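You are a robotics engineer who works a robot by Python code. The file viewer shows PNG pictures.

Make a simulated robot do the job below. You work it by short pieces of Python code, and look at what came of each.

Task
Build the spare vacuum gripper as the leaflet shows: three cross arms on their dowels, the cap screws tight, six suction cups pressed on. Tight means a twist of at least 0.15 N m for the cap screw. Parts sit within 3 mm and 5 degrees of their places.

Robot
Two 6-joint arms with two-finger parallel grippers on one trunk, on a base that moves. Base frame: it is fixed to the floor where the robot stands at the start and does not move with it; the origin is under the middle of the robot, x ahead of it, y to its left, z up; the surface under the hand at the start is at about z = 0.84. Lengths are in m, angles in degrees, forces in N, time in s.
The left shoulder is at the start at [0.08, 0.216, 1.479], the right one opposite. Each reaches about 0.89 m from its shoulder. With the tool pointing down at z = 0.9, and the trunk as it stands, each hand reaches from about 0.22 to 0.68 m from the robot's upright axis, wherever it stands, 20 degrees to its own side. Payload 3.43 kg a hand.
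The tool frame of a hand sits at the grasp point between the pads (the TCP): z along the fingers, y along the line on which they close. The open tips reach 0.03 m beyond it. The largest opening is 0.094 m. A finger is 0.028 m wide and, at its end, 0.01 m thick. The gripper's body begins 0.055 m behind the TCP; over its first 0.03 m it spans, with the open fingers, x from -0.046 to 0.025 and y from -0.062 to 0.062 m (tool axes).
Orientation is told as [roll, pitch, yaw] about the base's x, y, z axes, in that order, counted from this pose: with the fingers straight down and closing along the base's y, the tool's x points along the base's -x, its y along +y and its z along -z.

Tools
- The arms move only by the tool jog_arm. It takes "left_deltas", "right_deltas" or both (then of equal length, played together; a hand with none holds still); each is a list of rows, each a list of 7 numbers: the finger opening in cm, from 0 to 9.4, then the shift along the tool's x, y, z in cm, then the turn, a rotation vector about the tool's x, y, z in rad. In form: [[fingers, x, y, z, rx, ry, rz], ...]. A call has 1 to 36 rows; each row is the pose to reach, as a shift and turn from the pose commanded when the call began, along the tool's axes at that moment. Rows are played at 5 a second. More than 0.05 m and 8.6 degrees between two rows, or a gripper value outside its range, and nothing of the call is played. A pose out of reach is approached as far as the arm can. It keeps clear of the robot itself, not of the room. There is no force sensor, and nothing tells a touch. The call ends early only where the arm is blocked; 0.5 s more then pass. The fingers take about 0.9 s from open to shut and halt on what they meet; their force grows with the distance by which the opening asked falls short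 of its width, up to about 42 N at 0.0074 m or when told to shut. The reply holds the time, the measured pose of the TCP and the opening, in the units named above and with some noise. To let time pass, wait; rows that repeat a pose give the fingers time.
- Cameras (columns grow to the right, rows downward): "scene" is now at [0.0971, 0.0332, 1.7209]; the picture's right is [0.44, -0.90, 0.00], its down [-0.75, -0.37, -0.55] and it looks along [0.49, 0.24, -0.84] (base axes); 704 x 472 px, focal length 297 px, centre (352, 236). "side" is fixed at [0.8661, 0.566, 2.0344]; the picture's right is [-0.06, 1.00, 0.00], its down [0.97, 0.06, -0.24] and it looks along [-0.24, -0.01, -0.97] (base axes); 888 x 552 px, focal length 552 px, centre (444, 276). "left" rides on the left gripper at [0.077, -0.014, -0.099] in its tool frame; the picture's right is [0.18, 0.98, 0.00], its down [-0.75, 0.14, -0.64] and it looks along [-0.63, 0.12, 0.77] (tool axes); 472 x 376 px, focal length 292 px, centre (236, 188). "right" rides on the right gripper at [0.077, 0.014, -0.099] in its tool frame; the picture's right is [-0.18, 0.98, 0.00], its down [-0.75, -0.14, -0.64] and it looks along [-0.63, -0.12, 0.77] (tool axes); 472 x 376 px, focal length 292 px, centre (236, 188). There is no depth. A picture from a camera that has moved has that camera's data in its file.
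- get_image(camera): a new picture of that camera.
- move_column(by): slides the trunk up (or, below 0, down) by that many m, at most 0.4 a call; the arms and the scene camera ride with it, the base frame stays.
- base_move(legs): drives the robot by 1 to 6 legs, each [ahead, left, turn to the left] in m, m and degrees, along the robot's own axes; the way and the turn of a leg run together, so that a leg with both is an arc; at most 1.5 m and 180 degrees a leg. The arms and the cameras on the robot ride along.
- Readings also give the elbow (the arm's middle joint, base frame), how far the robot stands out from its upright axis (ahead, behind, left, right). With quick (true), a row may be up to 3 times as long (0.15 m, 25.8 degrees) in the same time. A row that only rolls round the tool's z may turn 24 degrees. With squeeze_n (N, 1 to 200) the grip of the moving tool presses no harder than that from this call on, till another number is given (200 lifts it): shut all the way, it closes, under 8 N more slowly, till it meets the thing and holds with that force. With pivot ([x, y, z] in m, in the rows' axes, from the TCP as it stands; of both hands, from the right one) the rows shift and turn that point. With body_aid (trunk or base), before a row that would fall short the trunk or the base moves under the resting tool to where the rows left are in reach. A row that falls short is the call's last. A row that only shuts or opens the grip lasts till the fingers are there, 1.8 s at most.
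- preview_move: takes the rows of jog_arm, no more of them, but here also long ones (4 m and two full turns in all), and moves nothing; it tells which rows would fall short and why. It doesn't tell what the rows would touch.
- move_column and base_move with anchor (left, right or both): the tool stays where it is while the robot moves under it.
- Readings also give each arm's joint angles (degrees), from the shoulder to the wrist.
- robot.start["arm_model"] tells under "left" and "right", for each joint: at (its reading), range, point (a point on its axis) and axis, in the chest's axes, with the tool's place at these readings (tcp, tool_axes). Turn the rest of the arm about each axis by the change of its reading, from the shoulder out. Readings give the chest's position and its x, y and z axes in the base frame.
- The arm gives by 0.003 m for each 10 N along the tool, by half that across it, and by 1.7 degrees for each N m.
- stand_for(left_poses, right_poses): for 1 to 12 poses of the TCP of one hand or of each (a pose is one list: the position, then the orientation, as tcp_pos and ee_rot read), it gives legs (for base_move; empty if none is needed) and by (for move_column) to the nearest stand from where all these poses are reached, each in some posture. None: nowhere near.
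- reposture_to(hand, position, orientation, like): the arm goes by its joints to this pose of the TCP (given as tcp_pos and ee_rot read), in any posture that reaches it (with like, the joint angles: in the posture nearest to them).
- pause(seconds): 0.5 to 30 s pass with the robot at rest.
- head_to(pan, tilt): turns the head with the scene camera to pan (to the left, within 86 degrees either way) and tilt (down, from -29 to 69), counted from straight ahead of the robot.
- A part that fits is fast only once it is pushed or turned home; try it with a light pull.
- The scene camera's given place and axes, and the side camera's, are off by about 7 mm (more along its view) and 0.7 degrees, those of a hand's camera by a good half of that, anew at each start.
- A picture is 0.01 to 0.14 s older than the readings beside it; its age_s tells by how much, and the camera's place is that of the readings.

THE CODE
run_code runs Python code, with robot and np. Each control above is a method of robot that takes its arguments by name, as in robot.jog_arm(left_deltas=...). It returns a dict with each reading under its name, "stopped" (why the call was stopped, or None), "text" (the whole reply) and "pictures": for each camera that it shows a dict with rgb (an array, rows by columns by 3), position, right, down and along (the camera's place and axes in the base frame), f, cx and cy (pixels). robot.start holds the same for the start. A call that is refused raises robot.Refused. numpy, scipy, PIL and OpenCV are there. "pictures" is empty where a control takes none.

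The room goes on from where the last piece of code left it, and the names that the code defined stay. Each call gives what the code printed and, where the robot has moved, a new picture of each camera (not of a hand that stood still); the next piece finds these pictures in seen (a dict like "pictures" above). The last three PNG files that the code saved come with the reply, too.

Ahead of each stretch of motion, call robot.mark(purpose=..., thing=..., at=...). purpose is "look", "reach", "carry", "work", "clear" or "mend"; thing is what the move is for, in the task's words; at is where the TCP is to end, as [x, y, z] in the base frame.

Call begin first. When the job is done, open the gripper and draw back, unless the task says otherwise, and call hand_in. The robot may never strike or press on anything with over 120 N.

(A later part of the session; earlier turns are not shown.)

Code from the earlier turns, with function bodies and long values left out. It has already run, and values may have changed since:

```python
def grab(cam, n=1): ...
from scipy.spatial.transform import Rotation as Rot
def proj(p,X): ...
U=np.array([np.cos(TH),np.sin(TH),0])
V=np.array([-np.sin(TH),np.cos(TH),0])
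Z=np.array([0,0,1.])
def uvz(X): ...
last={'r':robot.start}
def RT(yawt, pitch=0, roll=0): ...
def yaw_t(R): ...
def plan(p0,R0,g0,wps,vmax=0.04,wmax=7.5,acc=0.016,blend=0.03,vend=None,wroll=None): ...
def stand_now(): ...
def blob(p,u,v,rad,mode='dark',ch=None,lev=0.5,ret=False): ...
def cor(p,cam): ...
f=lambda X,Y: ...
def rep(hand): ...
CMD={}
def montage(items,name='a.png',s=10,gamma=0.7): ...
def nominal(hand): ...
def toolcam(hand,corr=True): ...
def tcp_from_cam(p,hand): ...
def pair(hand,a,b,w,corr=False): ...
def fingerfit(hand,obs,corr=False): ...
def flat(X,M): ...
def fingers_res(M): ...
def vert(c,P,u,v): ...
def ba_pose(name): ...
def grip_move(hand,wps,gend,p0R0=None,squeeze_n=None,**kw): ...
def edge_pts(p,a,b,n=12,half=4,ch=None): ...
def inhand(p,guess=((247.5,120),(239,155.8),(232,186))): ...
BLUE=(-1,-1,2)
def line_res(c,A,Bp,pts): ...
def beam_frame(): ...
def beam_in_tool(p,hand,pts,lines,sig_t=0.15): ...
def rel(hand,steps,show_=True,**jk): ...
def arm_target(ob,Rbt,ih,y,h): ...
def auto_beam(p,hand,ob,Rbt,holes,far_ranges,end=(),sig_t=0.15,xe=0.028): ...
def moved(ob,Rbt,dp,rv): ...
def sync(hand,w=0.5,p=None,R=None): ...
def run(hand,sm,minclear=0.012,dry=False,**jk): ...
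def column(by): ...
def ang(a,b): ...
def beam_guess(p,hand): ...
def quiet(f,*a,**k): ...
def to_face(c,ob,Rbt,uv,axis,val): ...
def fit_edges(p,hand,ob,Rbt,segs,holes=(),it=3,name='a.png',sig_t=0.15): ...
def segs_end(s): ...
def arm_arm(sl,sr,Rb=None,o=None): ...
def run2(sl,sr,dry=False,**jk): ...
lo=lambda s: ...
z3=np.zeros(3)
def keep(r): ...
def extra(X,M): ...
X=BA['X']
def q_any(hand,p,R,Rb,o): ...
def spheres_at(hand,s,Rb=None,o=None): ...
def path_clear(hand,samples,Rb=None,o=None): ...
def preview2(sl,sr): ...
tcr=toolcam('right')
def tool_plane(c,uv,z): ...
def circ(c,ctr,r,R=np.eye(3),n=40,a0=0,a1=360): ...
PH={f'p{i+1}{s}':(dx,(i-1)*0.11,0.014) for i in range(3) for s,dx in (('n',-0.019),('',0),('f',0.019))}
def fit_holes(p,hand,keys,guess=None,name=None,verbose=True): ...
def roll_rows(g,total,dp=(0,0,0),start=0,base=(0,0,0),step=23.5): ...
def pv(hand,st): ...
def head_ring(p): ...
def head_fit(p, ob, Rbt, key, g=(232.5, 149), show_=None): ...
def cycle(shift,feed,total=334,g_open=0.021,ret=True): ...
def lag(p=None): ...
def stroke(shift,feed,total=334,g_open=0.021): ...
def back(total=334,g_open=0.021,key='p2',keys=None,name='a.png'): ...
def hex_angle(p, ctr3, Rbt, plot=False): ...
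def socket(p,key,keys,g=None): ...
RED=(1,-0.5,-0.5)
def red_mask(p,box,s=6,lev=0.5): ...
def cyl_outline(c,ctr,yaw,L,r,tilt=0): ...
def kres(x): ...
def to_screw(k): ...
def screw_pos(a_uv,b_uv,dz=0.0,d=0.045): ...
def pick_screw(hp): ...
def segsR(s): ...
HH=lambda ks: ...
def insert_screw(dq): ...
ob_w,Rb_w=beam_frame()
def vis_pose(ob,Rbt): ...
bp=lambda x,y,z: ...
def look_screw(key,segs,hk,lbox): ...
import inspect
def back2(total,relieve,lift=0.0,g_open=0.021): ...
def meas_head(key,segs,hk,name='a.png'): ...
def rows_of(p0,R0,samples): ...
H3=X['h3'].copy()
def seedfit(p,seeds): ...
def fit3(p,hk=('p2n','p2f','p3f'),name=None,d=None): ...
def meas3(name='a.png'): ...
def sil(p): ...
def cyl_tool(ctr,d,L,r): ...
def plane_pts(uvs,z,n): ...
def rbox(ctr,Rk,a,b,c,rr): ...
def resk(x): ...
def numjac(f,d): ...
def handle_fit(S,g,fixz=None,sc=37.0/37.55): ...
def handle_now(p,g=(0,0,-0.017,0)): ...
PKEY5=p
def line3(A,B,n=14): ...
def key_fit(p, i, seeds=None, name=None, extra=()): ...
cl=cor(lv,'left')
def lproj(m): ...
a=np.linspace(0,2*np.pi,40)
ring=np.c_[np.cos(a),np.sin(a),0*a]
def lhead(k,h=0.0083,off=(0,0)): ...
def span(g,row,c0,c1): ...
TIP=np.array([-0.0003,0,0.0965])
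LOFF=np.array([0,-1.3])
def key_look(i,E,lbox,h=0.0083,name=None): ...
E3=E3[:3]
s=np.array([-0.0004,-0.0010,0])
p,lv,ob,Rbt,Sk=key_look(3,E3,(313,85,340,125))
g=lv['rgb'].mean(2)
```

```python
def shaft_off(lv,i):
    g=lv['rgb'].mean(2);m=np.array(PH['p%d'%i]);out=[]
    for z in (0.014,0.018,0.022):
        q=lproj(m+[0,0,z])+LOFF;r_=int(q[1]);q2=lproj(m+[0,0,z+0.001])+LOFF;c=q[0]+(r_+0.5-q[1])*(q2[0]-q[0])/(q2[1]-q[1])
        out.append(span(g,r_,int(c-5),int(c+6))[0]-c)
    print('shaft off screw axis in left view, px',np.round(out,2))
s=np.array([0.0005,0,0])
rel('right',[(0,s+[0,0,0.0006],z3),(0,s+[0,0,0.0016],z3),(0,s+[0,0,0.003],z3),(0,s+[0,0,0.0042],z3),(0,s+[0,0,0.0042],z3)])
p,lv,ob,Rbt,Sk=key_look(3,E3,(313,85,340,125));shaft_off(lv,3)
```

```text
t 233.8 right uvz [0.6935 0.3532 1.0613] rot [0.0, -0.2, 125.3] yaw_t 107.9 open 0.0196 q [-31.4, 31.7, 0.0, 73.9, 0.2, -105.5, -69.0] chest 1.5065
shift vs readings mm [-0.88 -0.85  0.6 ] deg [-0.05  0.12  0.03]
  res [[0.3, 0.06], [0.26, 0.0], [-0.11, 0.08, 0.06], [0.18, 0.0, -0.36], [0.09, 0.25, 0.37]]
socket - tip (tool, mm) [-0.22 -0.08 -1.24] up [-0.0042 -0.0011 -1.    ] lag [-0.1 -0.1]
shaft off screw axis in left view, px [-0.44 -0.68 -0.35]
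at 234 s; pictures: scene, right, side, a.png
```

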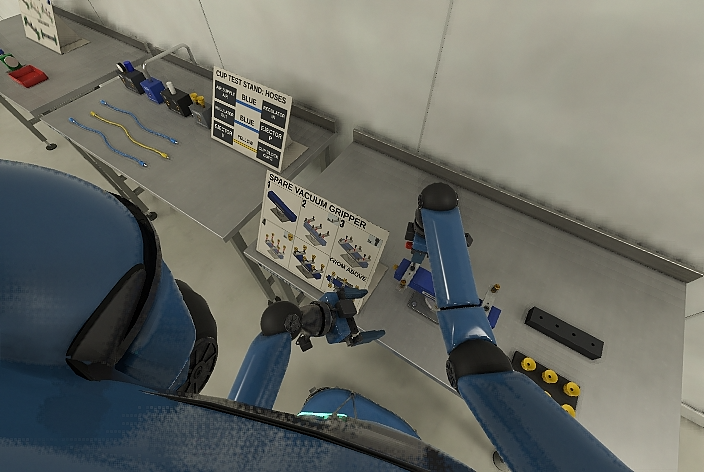

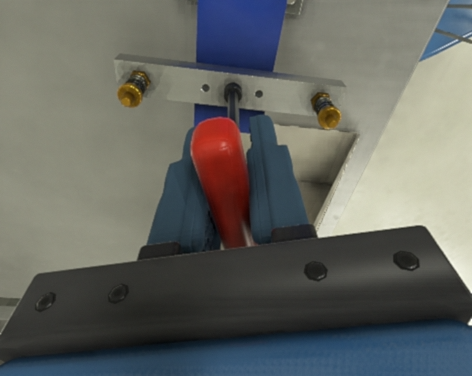

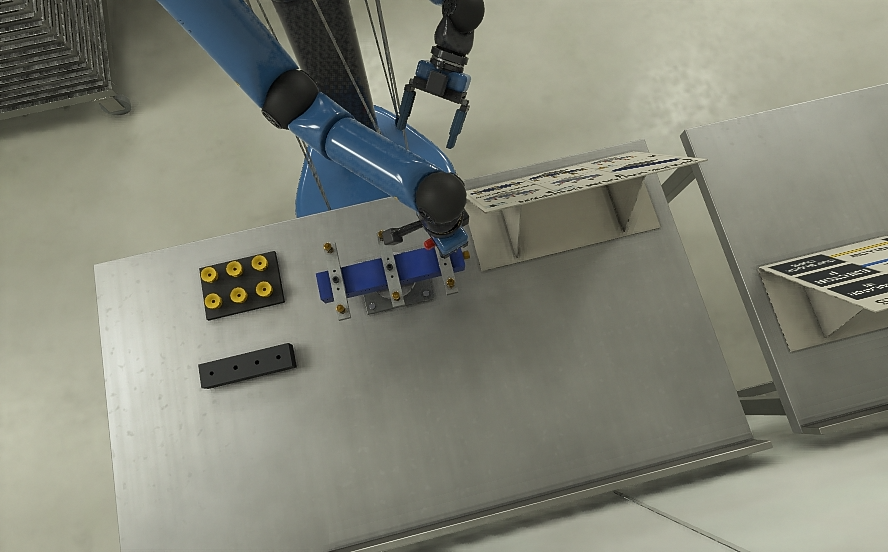

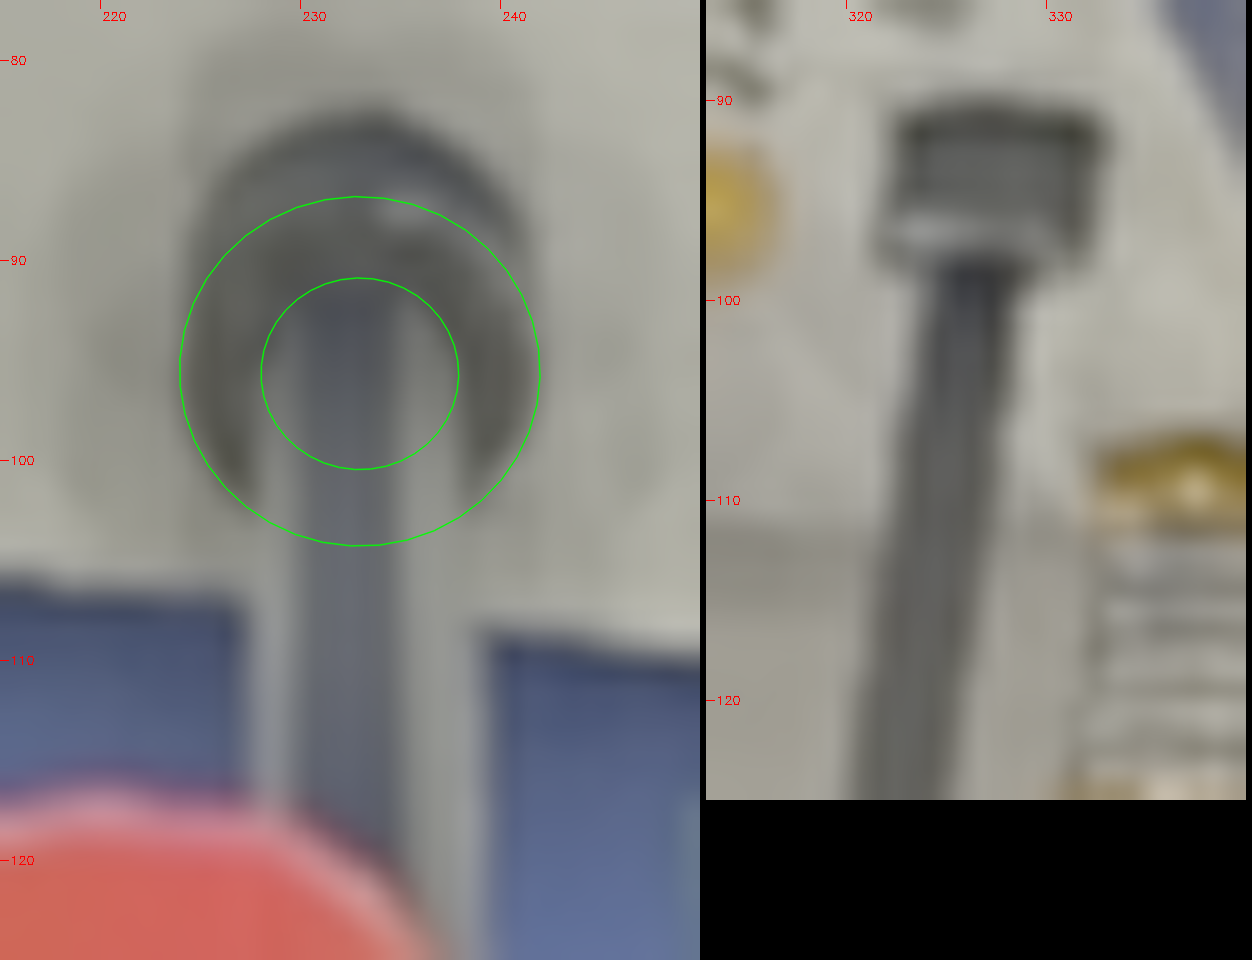

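```python
s=np.array([-0.0002,0,0])
rel('right',[(0,s+[0,0,0.001],z3),(0,s+[0,0,0.0022],z3),(0,s+[0,0,0.0032],z3),(0,s+[0,0,0.0032],z3)])
p,lv,ob,Rbt,Sk=key_look(3,E3,(305,85,340,170));shaft_off(lv,3)
```

```text
t 234.6 right uvz [0.6947 0.3555 1.059 ] rot [0.1, -0.1, 125.3] yaw_t 107.9 open 0.0196 q [-31.4, 31.8, 0.0, 73.2, 0.1, -105.0, -69.0] chest 1.5065
shift vs readings mm [ 0.34 -2.45  1.29] deg [-0.1   0.27  0.26]
  res [[0.39, -0.14], [0.63, 0.23], [-0.16, 0.1, 0.29], [0.23, 0.0, -0.39], [2.22, 0.58, 0.18]]
socket - tip (tool, mm) [-0.32  0.03 -4.01] up [-0.0024 -0.003  -1.    ] lag [-0.1  -0.18]
shaft off screw axis in left view, px [-0.32 -0.33 -0.27]
at 235 s; pictures: scene, side, a.png
```

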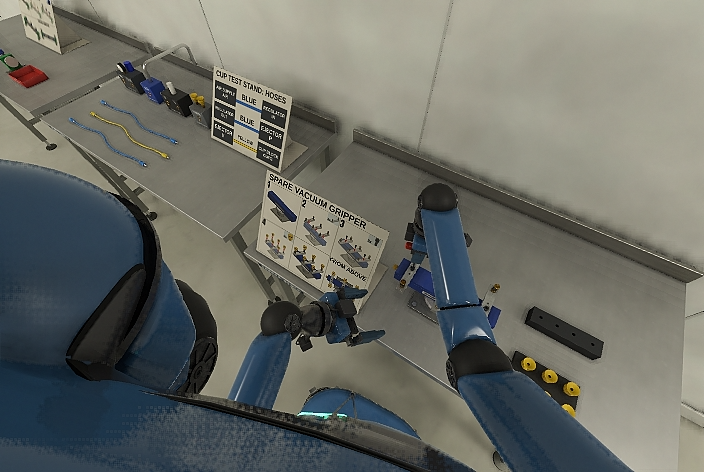

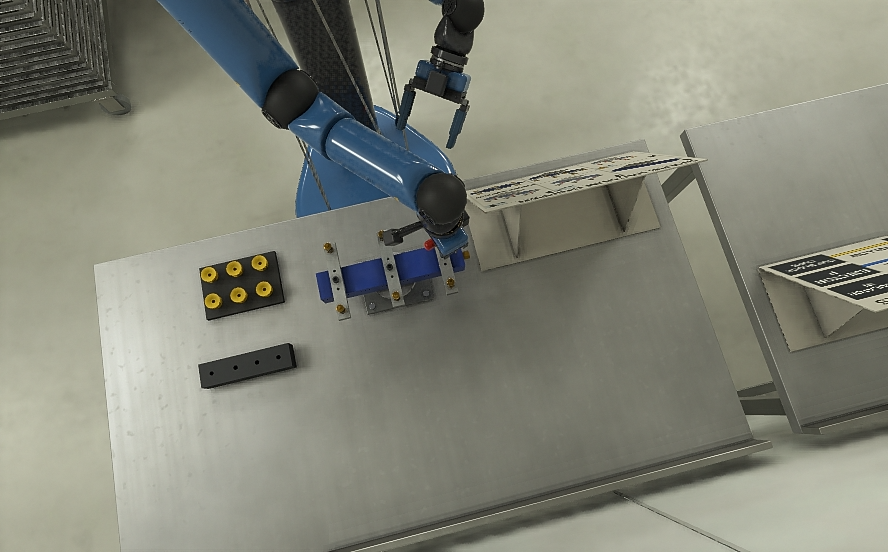

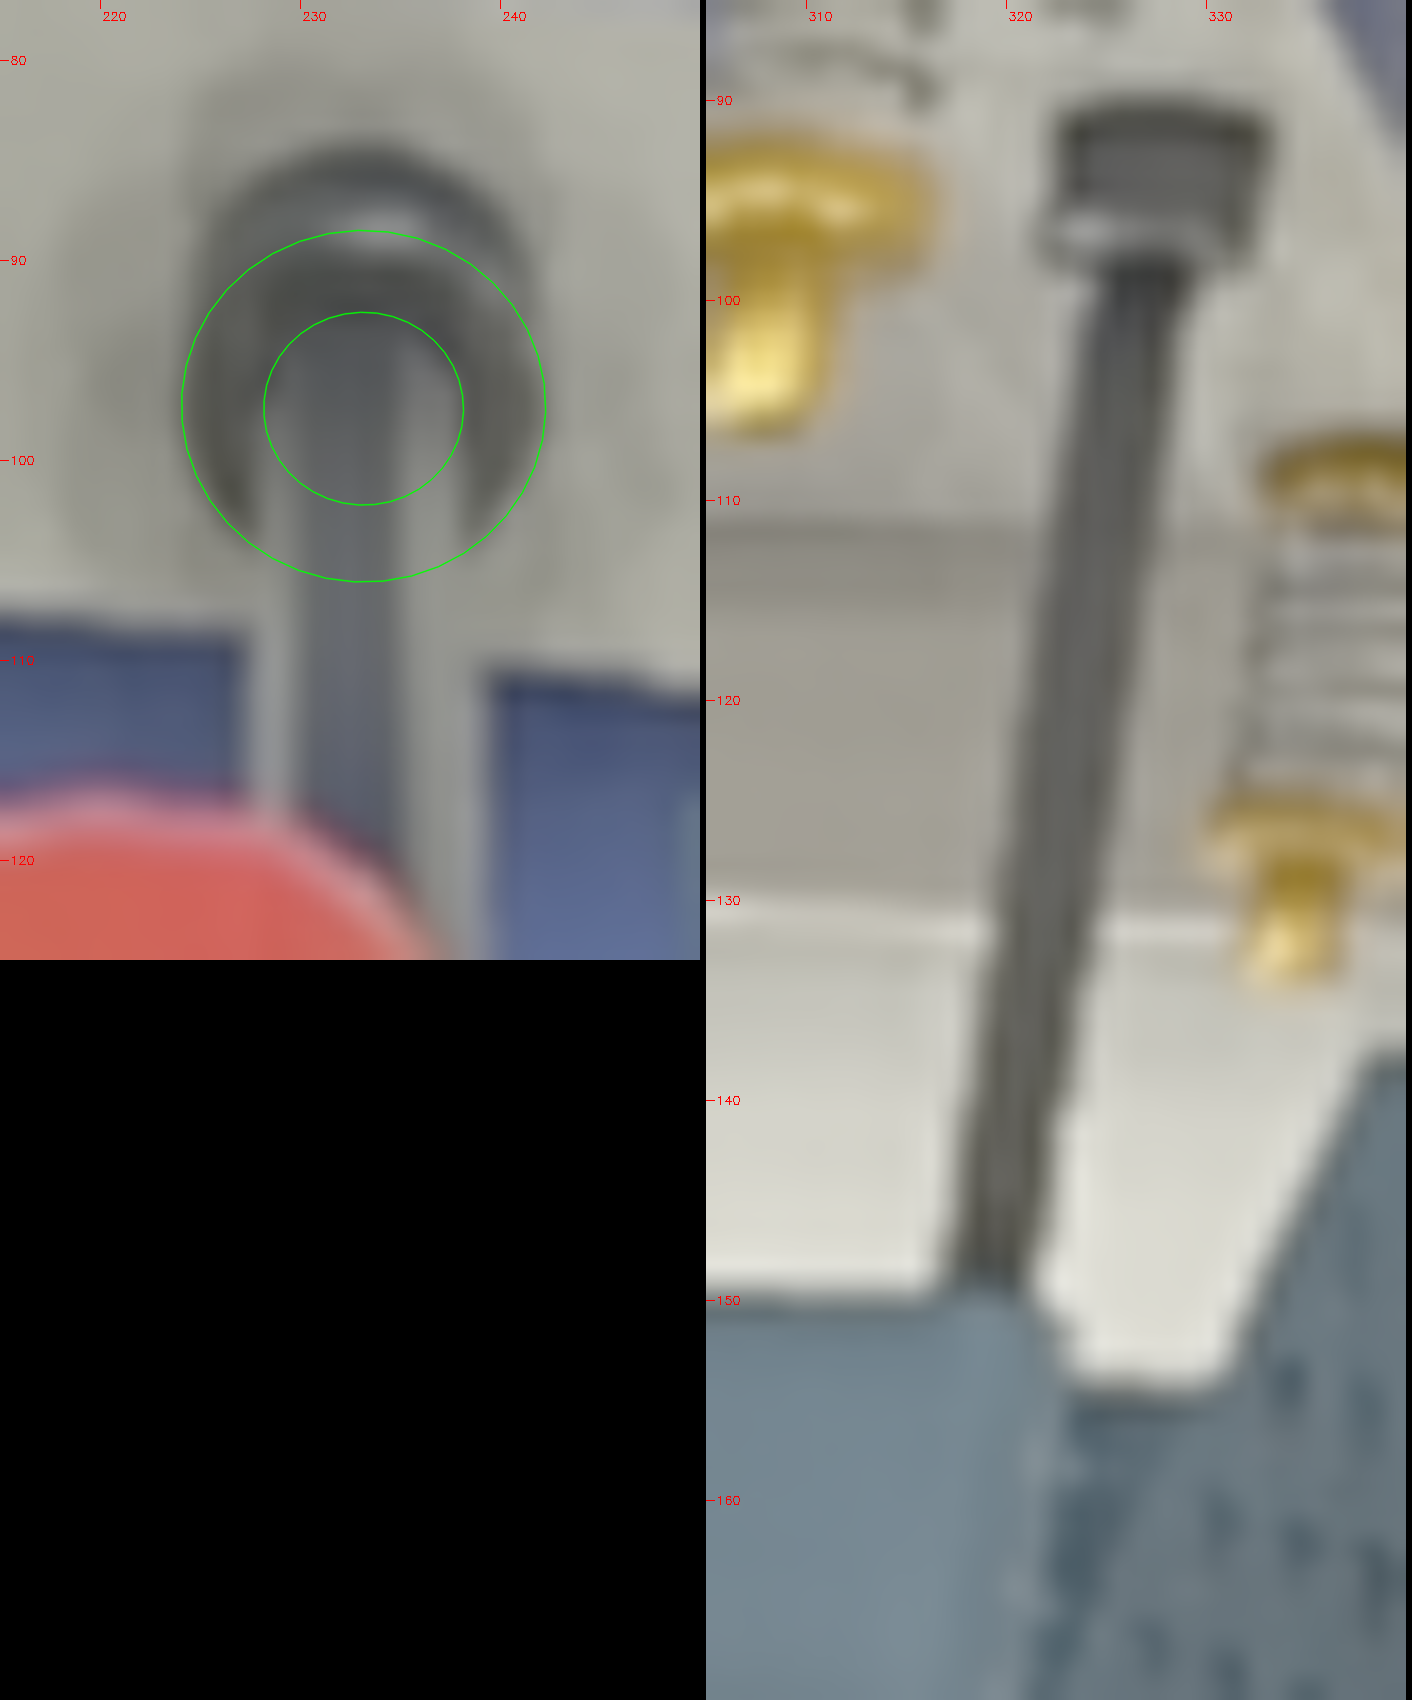

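```python
robot.mark(purpose='work',thing='third cap screw',at=list(np.r_[H3[:2],1.058]))
def lags(n=4):
    Rc=CMD['right'][1];v=[lag()[0]]
    for i in range(n):
        q=robot.get_image(camera='right')['pictures']['right'];v.append(lag(q)[1])
    return float(np.mean(v)),v
base=lags();print('base',base)
TURN=0;HIST=[]
def turn(a,dz=0.0):
    global TURN
    n=max(1,int(np.ceil(abs(a)/12)))
    st=[(0,np.array([0,0,dz*(i+1)/n]),np.array([0,0,np.radians(a*(i+1)/n)])) for i in range(n)]
    rel('right',st+[st[-1]],show_=False);TURN+=a
    l=lags(2);r=last['r'];HIST.append((TURN,l[0],r['right_opening'],r['right_joint angles'][6]))
    print('turned',TURN,'lag %.2f'%l[0],np.round(l[1],2),'open',r['right_opening'],'q7',r['right_joint angles'][6],'t',r['clock']);return l[0]
l=turn(20,0.001)
while l<0.3 and TURN<130:
    l=turn(12)
p=grab('right',6);lv=grab('left',8)
montage([(p,(180,77,290,200)),(lv,(305,85,350,170))],'a.png',s=8,gamma=0.6)
```

```text
base (-0.164, [np.float64(-0.1), np.float64(-0.18), np.float64(-0.18), np.float64(-0.18), np.float64(-0.18)])
turned 20 lag 0.04 [-0.1   0.11  0.11] open 0.0196 q7 -49.1 t 235.4
turned 32 lag 0.01 [-0.    0.02  0.02] open 0.0196 q7 -37.0 t 236.1
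turned 44 lag 0.23 [0.3 0.2 0.2] open 0.0196 q7 -25.2 t 236.6
turned 56 lag 0.48 [0.5  0.47 0.47] open 0.0196 q7 -13.5 t 237.1
at 237 s; pictures: scene, right, side, a.png
```

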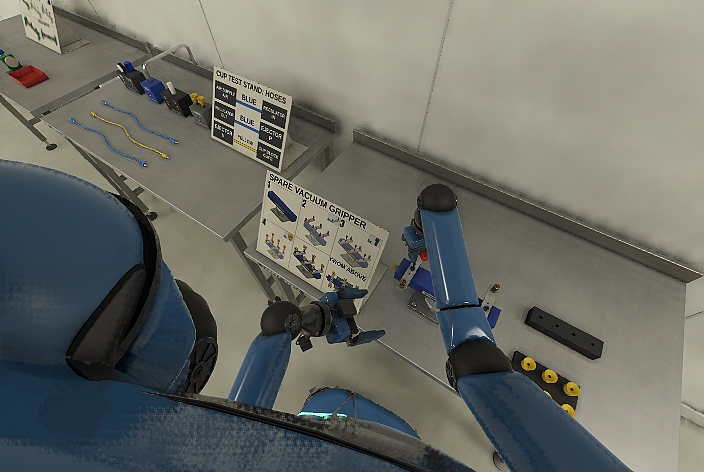

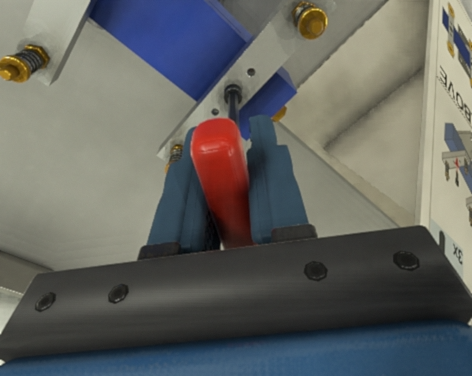

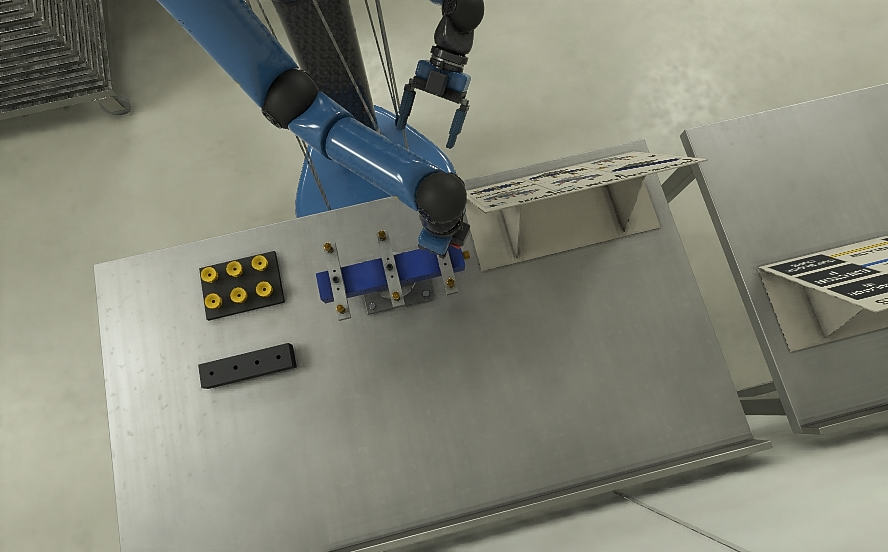

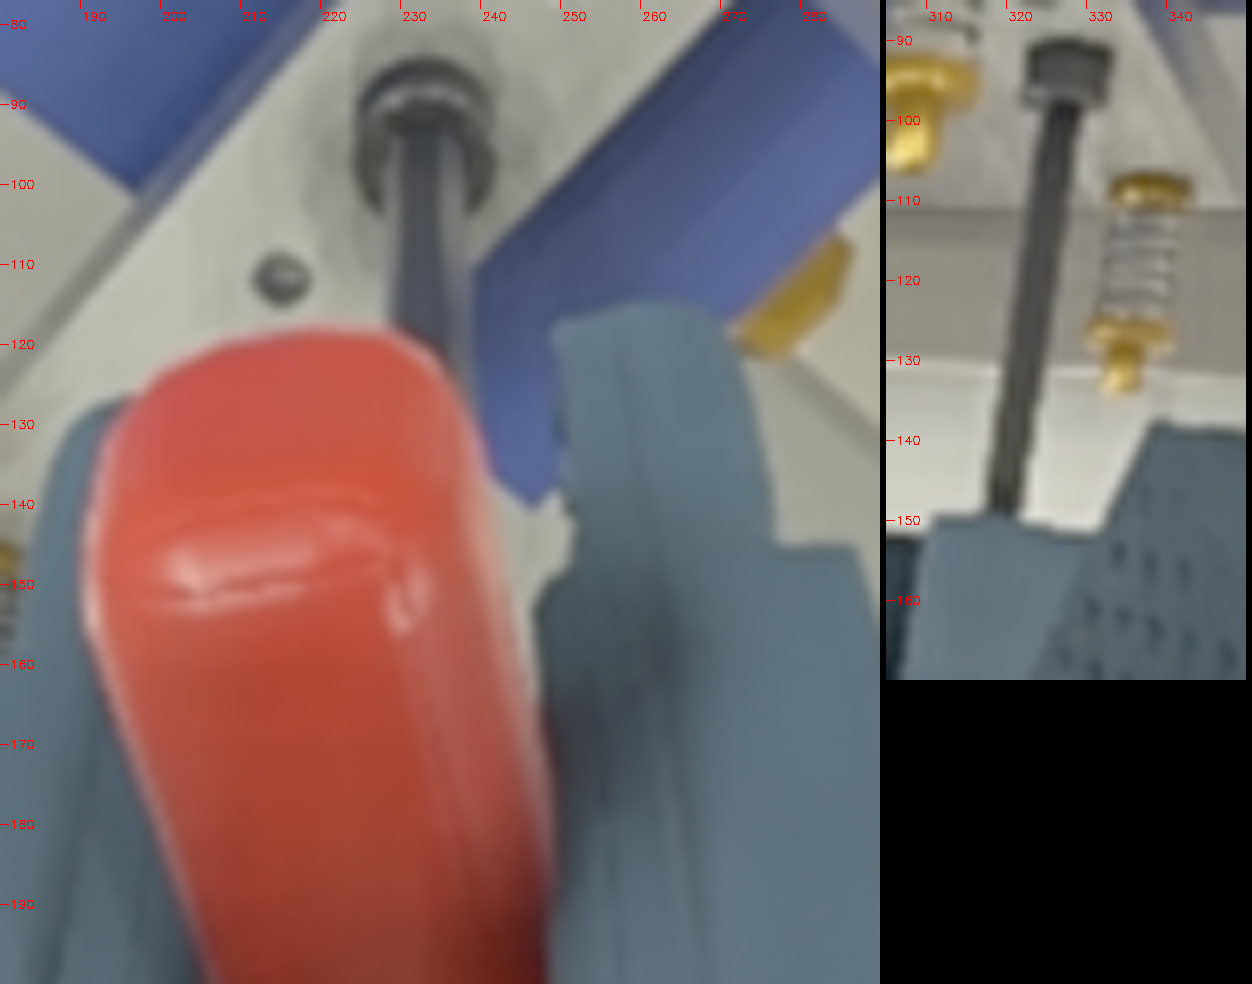

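```python
l=turn(12)
p=grab('right',6)
print(HIST)
Rb,o=stand_now();print(Rb,o);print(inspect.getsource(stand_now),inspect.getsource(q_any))
```

```text
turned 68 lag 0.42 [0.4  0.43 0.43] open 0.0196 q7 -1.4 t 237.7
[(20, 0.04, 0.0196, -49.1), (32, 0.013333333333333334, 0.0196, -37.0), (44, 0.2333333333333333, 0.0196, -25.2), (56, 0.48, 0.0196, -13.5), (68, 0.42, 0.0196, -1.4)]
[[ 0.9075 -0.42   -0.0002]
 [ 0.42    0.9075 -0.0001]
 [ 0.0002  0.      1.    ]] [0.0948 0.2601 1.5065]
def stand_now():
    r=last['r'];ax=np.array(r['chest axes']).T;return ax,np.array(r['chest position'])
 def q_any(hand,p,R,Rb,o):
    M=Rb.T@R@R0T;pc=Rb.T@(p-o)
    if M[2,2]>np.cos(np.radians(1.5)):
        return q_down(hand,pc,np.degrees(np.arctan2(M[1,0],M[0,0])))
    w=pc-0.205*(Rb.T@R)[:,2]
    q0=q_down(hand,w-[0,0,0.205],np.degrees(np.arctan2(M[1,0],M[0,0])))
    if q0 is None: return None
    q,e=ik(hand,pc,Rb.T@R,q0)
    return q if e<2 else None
at 238 s; pictures: scene, right, side
```

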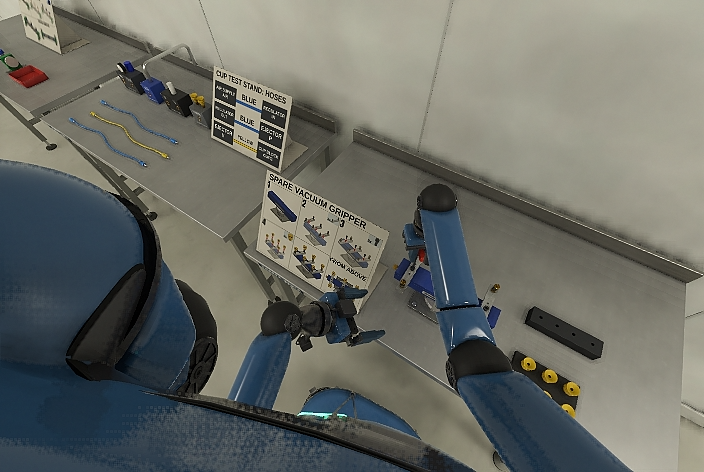

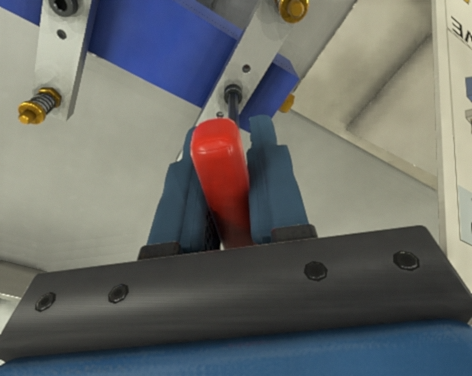

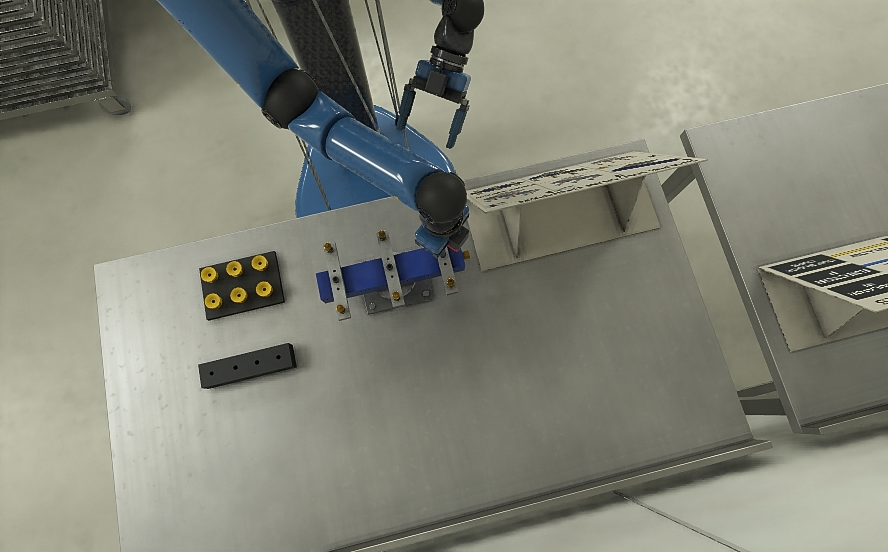

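```python
PH68=p
l=turn(12)
if l<0.7: l=turn(12)
p=grab('right',6);lv=grab('left',8)
def handle_edges(p):
    g=p['rgb']@np.array(RED,float);out=[]
    for r_ in (140,150):
        v=g[r_,180:255];w=np.clip(v/np.percentile(v,70),0,1);out.append(((w*(np.arange(180,255)+0.5)).sum()/w.sum()))
    v=g[105:135,215:222].mean(1);w=np.clip(v/v[-6:].mean(),0,1);return np.round(out+[135-w.sum()],2)
print(handle_edges(PKEY5),handle_edges(PH68),handle_edges(p))
montage([(p,(180,77,290,200)),(lv,(305,85,350,170))],'a.png',s=8,gamma=0.6)
```

```text
turned 80 lag 0.65 [0.7  0.63 0.63] open 0.0196 q7 10.5 t 238.3
turned 92 lag 0.58 [0.6  0.57 0.57] open 0.0196 q7 22.4 t 238.9
[215.25 215.23 117.95] [215.95 216.51 118.28] [215.93 216.36 117.97]
at 239 s; pictures: scene, right, side, a.png
```

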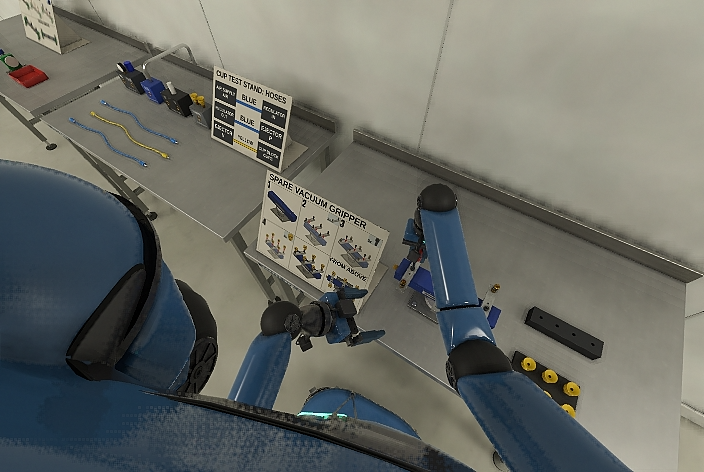

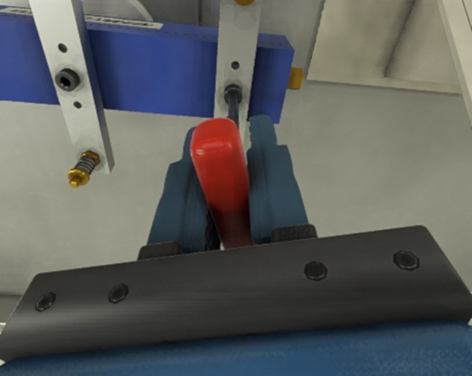

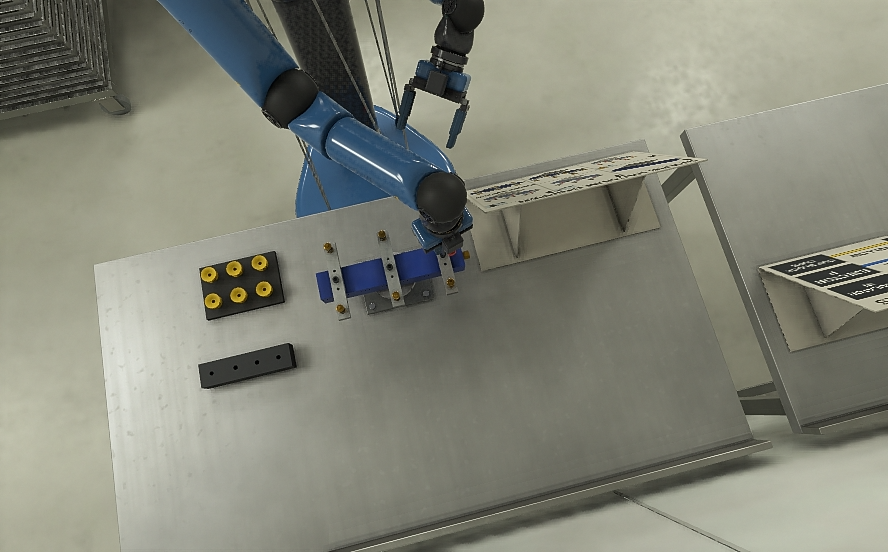

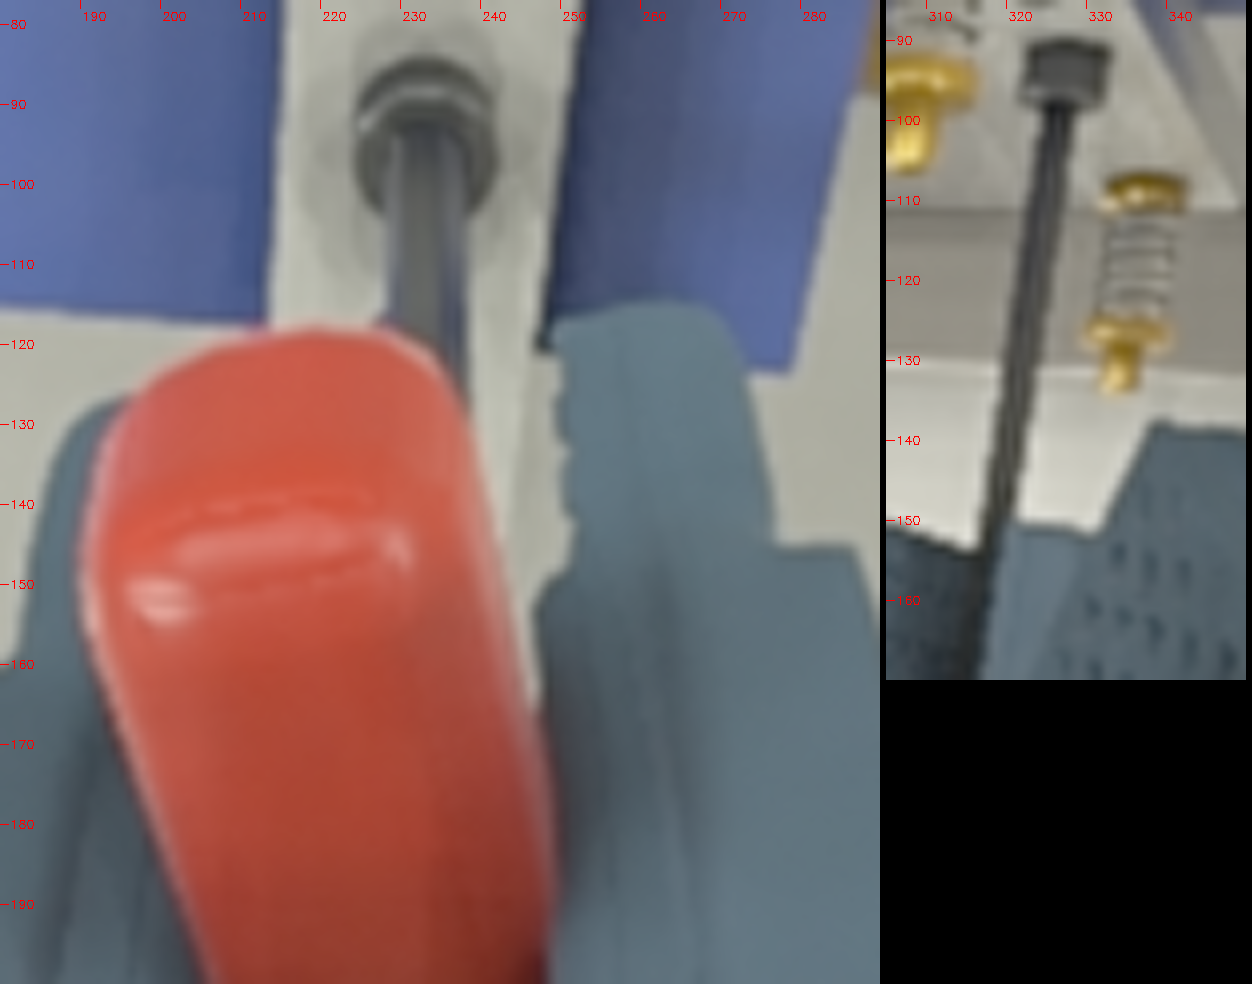

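```python
l=turn(20)
p=grab('right',6);print(handle_edges(p))
print(path_clear('right',[(CMD['right'][0],CMD['right'][1],0.02)]))
print(last['r']['right_ee_rot'],yaw_t(CMD['right'][1]))
```

```text
turned 112 lag 0.81 [0.7  0.86 0.86] open 0.0196 q7 42.2 t 239.6
[215.81 215.63 118.5 ]
{'n': 1, 'clear': 0.034, 'row': 0, 'sph': 42, 'elbow': (73, 73), 'q6min': -104.5, 'q7': (43, 43)}
[0.1, 0.0, 14.1] -3.999999999999975
at 240 s; pictures: scene, right, side
```

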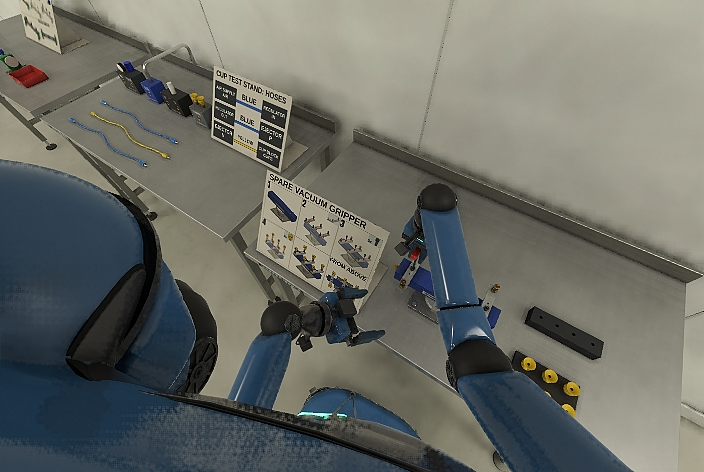

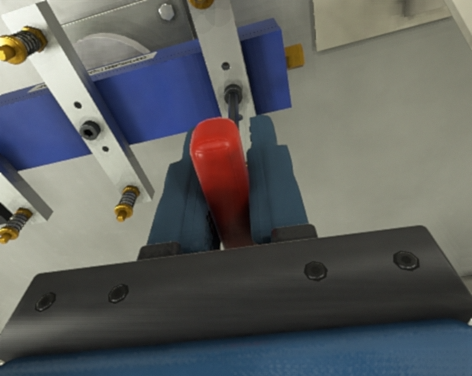

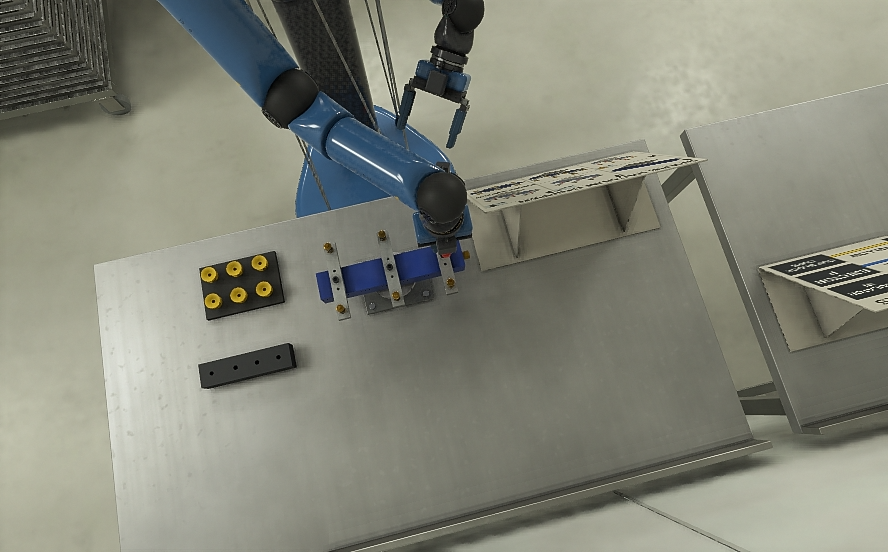

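```python
p0,Rr=CMD['right']
H1,H2=X['h1'].copy(),X['h2'].copy()
print(uvz(p0),uvz(H3))
for z in (1.059,1.064,1.068,1.072):
    for tilt in (0,2):
        az=np.radians(15.7);ax=-np.sin(az)*U+np.cos(az)*V
        Rt=Rot.from_rotvec(-np.radians(tilt)*ax).as_matrix()@RT(72)
        tip=np.r_[H1[:2],z-0.0965]
        s_=[(np.r_[p0[:2],1.072],Rr,0),(np.r_[H2[:2],1.07],RT(30),0),(tip-Rt@[0,0,0.0965],Rt,0)]
        print(z,tilt,path_clear('right',s_[-1:])['q6min'],robot.preview_move(right_deltas=rows_of(p0,Rr,s_))['text'][:170])
```

```text
[0.6941 0.3555 1.0578] [0.6932 0.3551 0.9453]
1.059 0 -114.2 every row is in reach
1.059 2 -112.9 every row is in reach
1.064 0 -115.0 every row is in reach
1.064 2 -113.7 every row is in reach
1.068 0 -115.7 every row is in reach
1.068 2 -114.4 every row is in reach
1.072 0 -116.4 right hand would fall short: row 3 (row 3: joint 5 at its end (1 is at the shoulder); short by 0.023 m and 8.0 degrees; no clear posture reaches the last pose from here; 
1.072 2 -115.0 every row is in reach
at 240 s; pictures: scene, side
```

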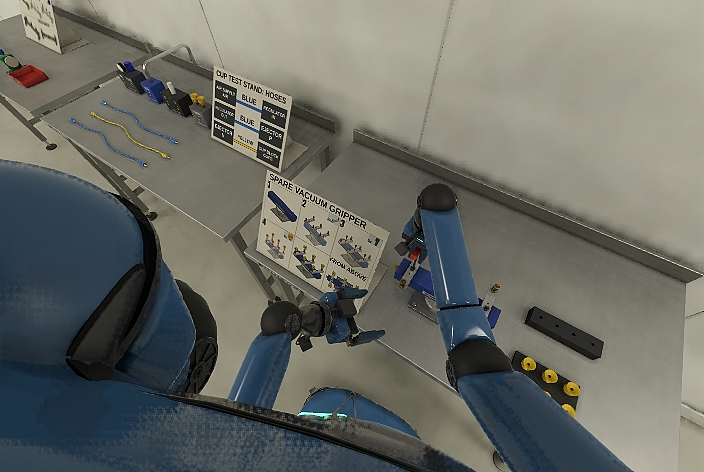

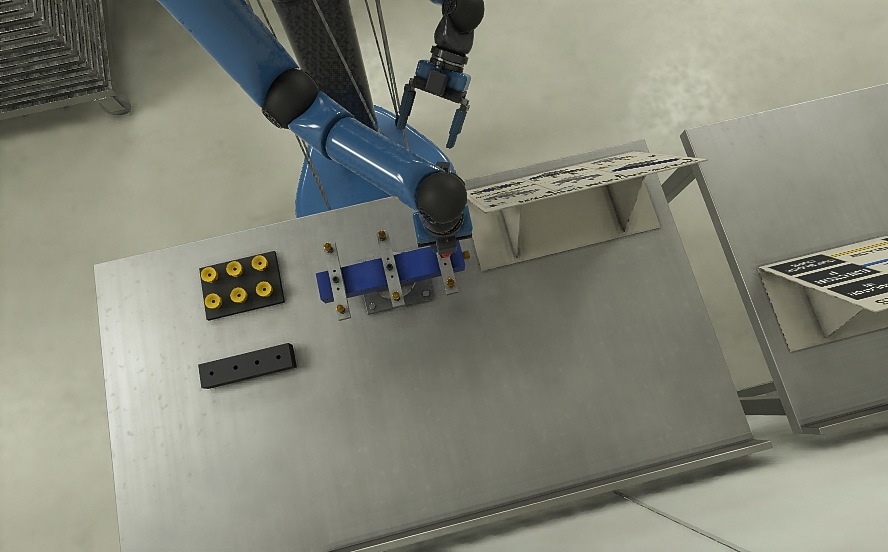

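```python
robot.mark(purpose='carry',thing='hex key to first cap screw (middle arm)',at=list(np.r_[H2[:2],1.058]))
p0,Rr=CMD['right'];y0=yaw_t(Rr);R1=RT(y0+1.3)
hv=np.r_[H2[:2],1.0668]+0.0005*U
sm=[(p0+0.0005*Z,R1,0),(p0+0.004*Z,R1,0),(p0+0.009*Z,R1,0)]
sm+=plan(p0+0.009*Z,R1,0,[(p0+0.016*Z-0.008*V,RT(y0+6),0),(np.r_[hv[:2],1.072]+0.008*V,RT(68),0),(hv,RT(73),0)],blend=0.008,vmax=0.02,wmax=8.2,acc=0.009,vend=0.002)
sm+=[sm[-1]]
print([(np.round(uvz(a[0]),3).tolist(),round(yaw_t(a[1]))) for a in sm])
run('right',sm)
E2=[((-0.028,-0.02,0),(-0.028,-0.05,0),BLUE,0.15),((0.028,-0.022,0),(0.028,-0.05,0),BLUE,0.15),((0.028,0.025,0),(0.028,0.036,0),BLUE,0.3)]
p,lv,ob,Rbt,Sk=key_look(2,E2,(230,85,257,125),h=0.008,name='c.png');shaft_off(lv,2)
```

```text
[([0.694, 0.355, 1.058], -3), ([0.694, 0.355, 1.062], -3), ([0.694, 0.355, 1.067], -3), ([0.694, 0.351, 1.071], 0), ([0.694, 0.342, 1.074], 6), ([0.694, 0.33, 1.073], 14), ([0.694, 0.318, 1.073], 22), ([0.694, 0.307, 1.073], 30), ([0.694, 0.295, 1.073], 39), ([0.694, 0.284, 1.073], 47), ([0.694, 0.272, 1.072], 55), ([0.694, 0.26, 1.072], 63), ([0.694, 0.252, 1.071], 69), ([0.694, 0.246, 1.068], 72), ([0.694, 0.245, 1.067], 73), ([0.694, 0.245, 1.067], 73)]
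{'n': 16, 'clear': 0.034, 'row': 0, 'sph': 42, 'elbow': (73, 90), 'q6min': -112.7, 'q7': (-44, 42)}
t 242.8 right uvz [0.6948 0.244  1.0658] rot [-0.2, 0.0, 90.3] yaw_t 72.9 open 0.0196 q [-21.1, 21.8, 0.0, 90.7, -0.1, -112.2, -44.4] chest 1.5069
shift vs readings mm [ 0.68 -0.41 -2.58] deg [-0.1   0.08 -0.69]
  res [[0.9, 0.05], [-0.27, -0.35], [-0.55, 0.15, 2.25], [0.32, -0.07, -0.46], [2.21, -0.42, -2.29]]
socket - tip (tool, mm) [ 0.7   1.78 -0.87] up [-0.0043 -0.006  -1.    ] lag [-0.1  -0.06]
shaft off screw axis in left view, px [-0.45 -0.33 -0.51]
at 243 s; pictures: scene, right, side, c.png, a.png
```

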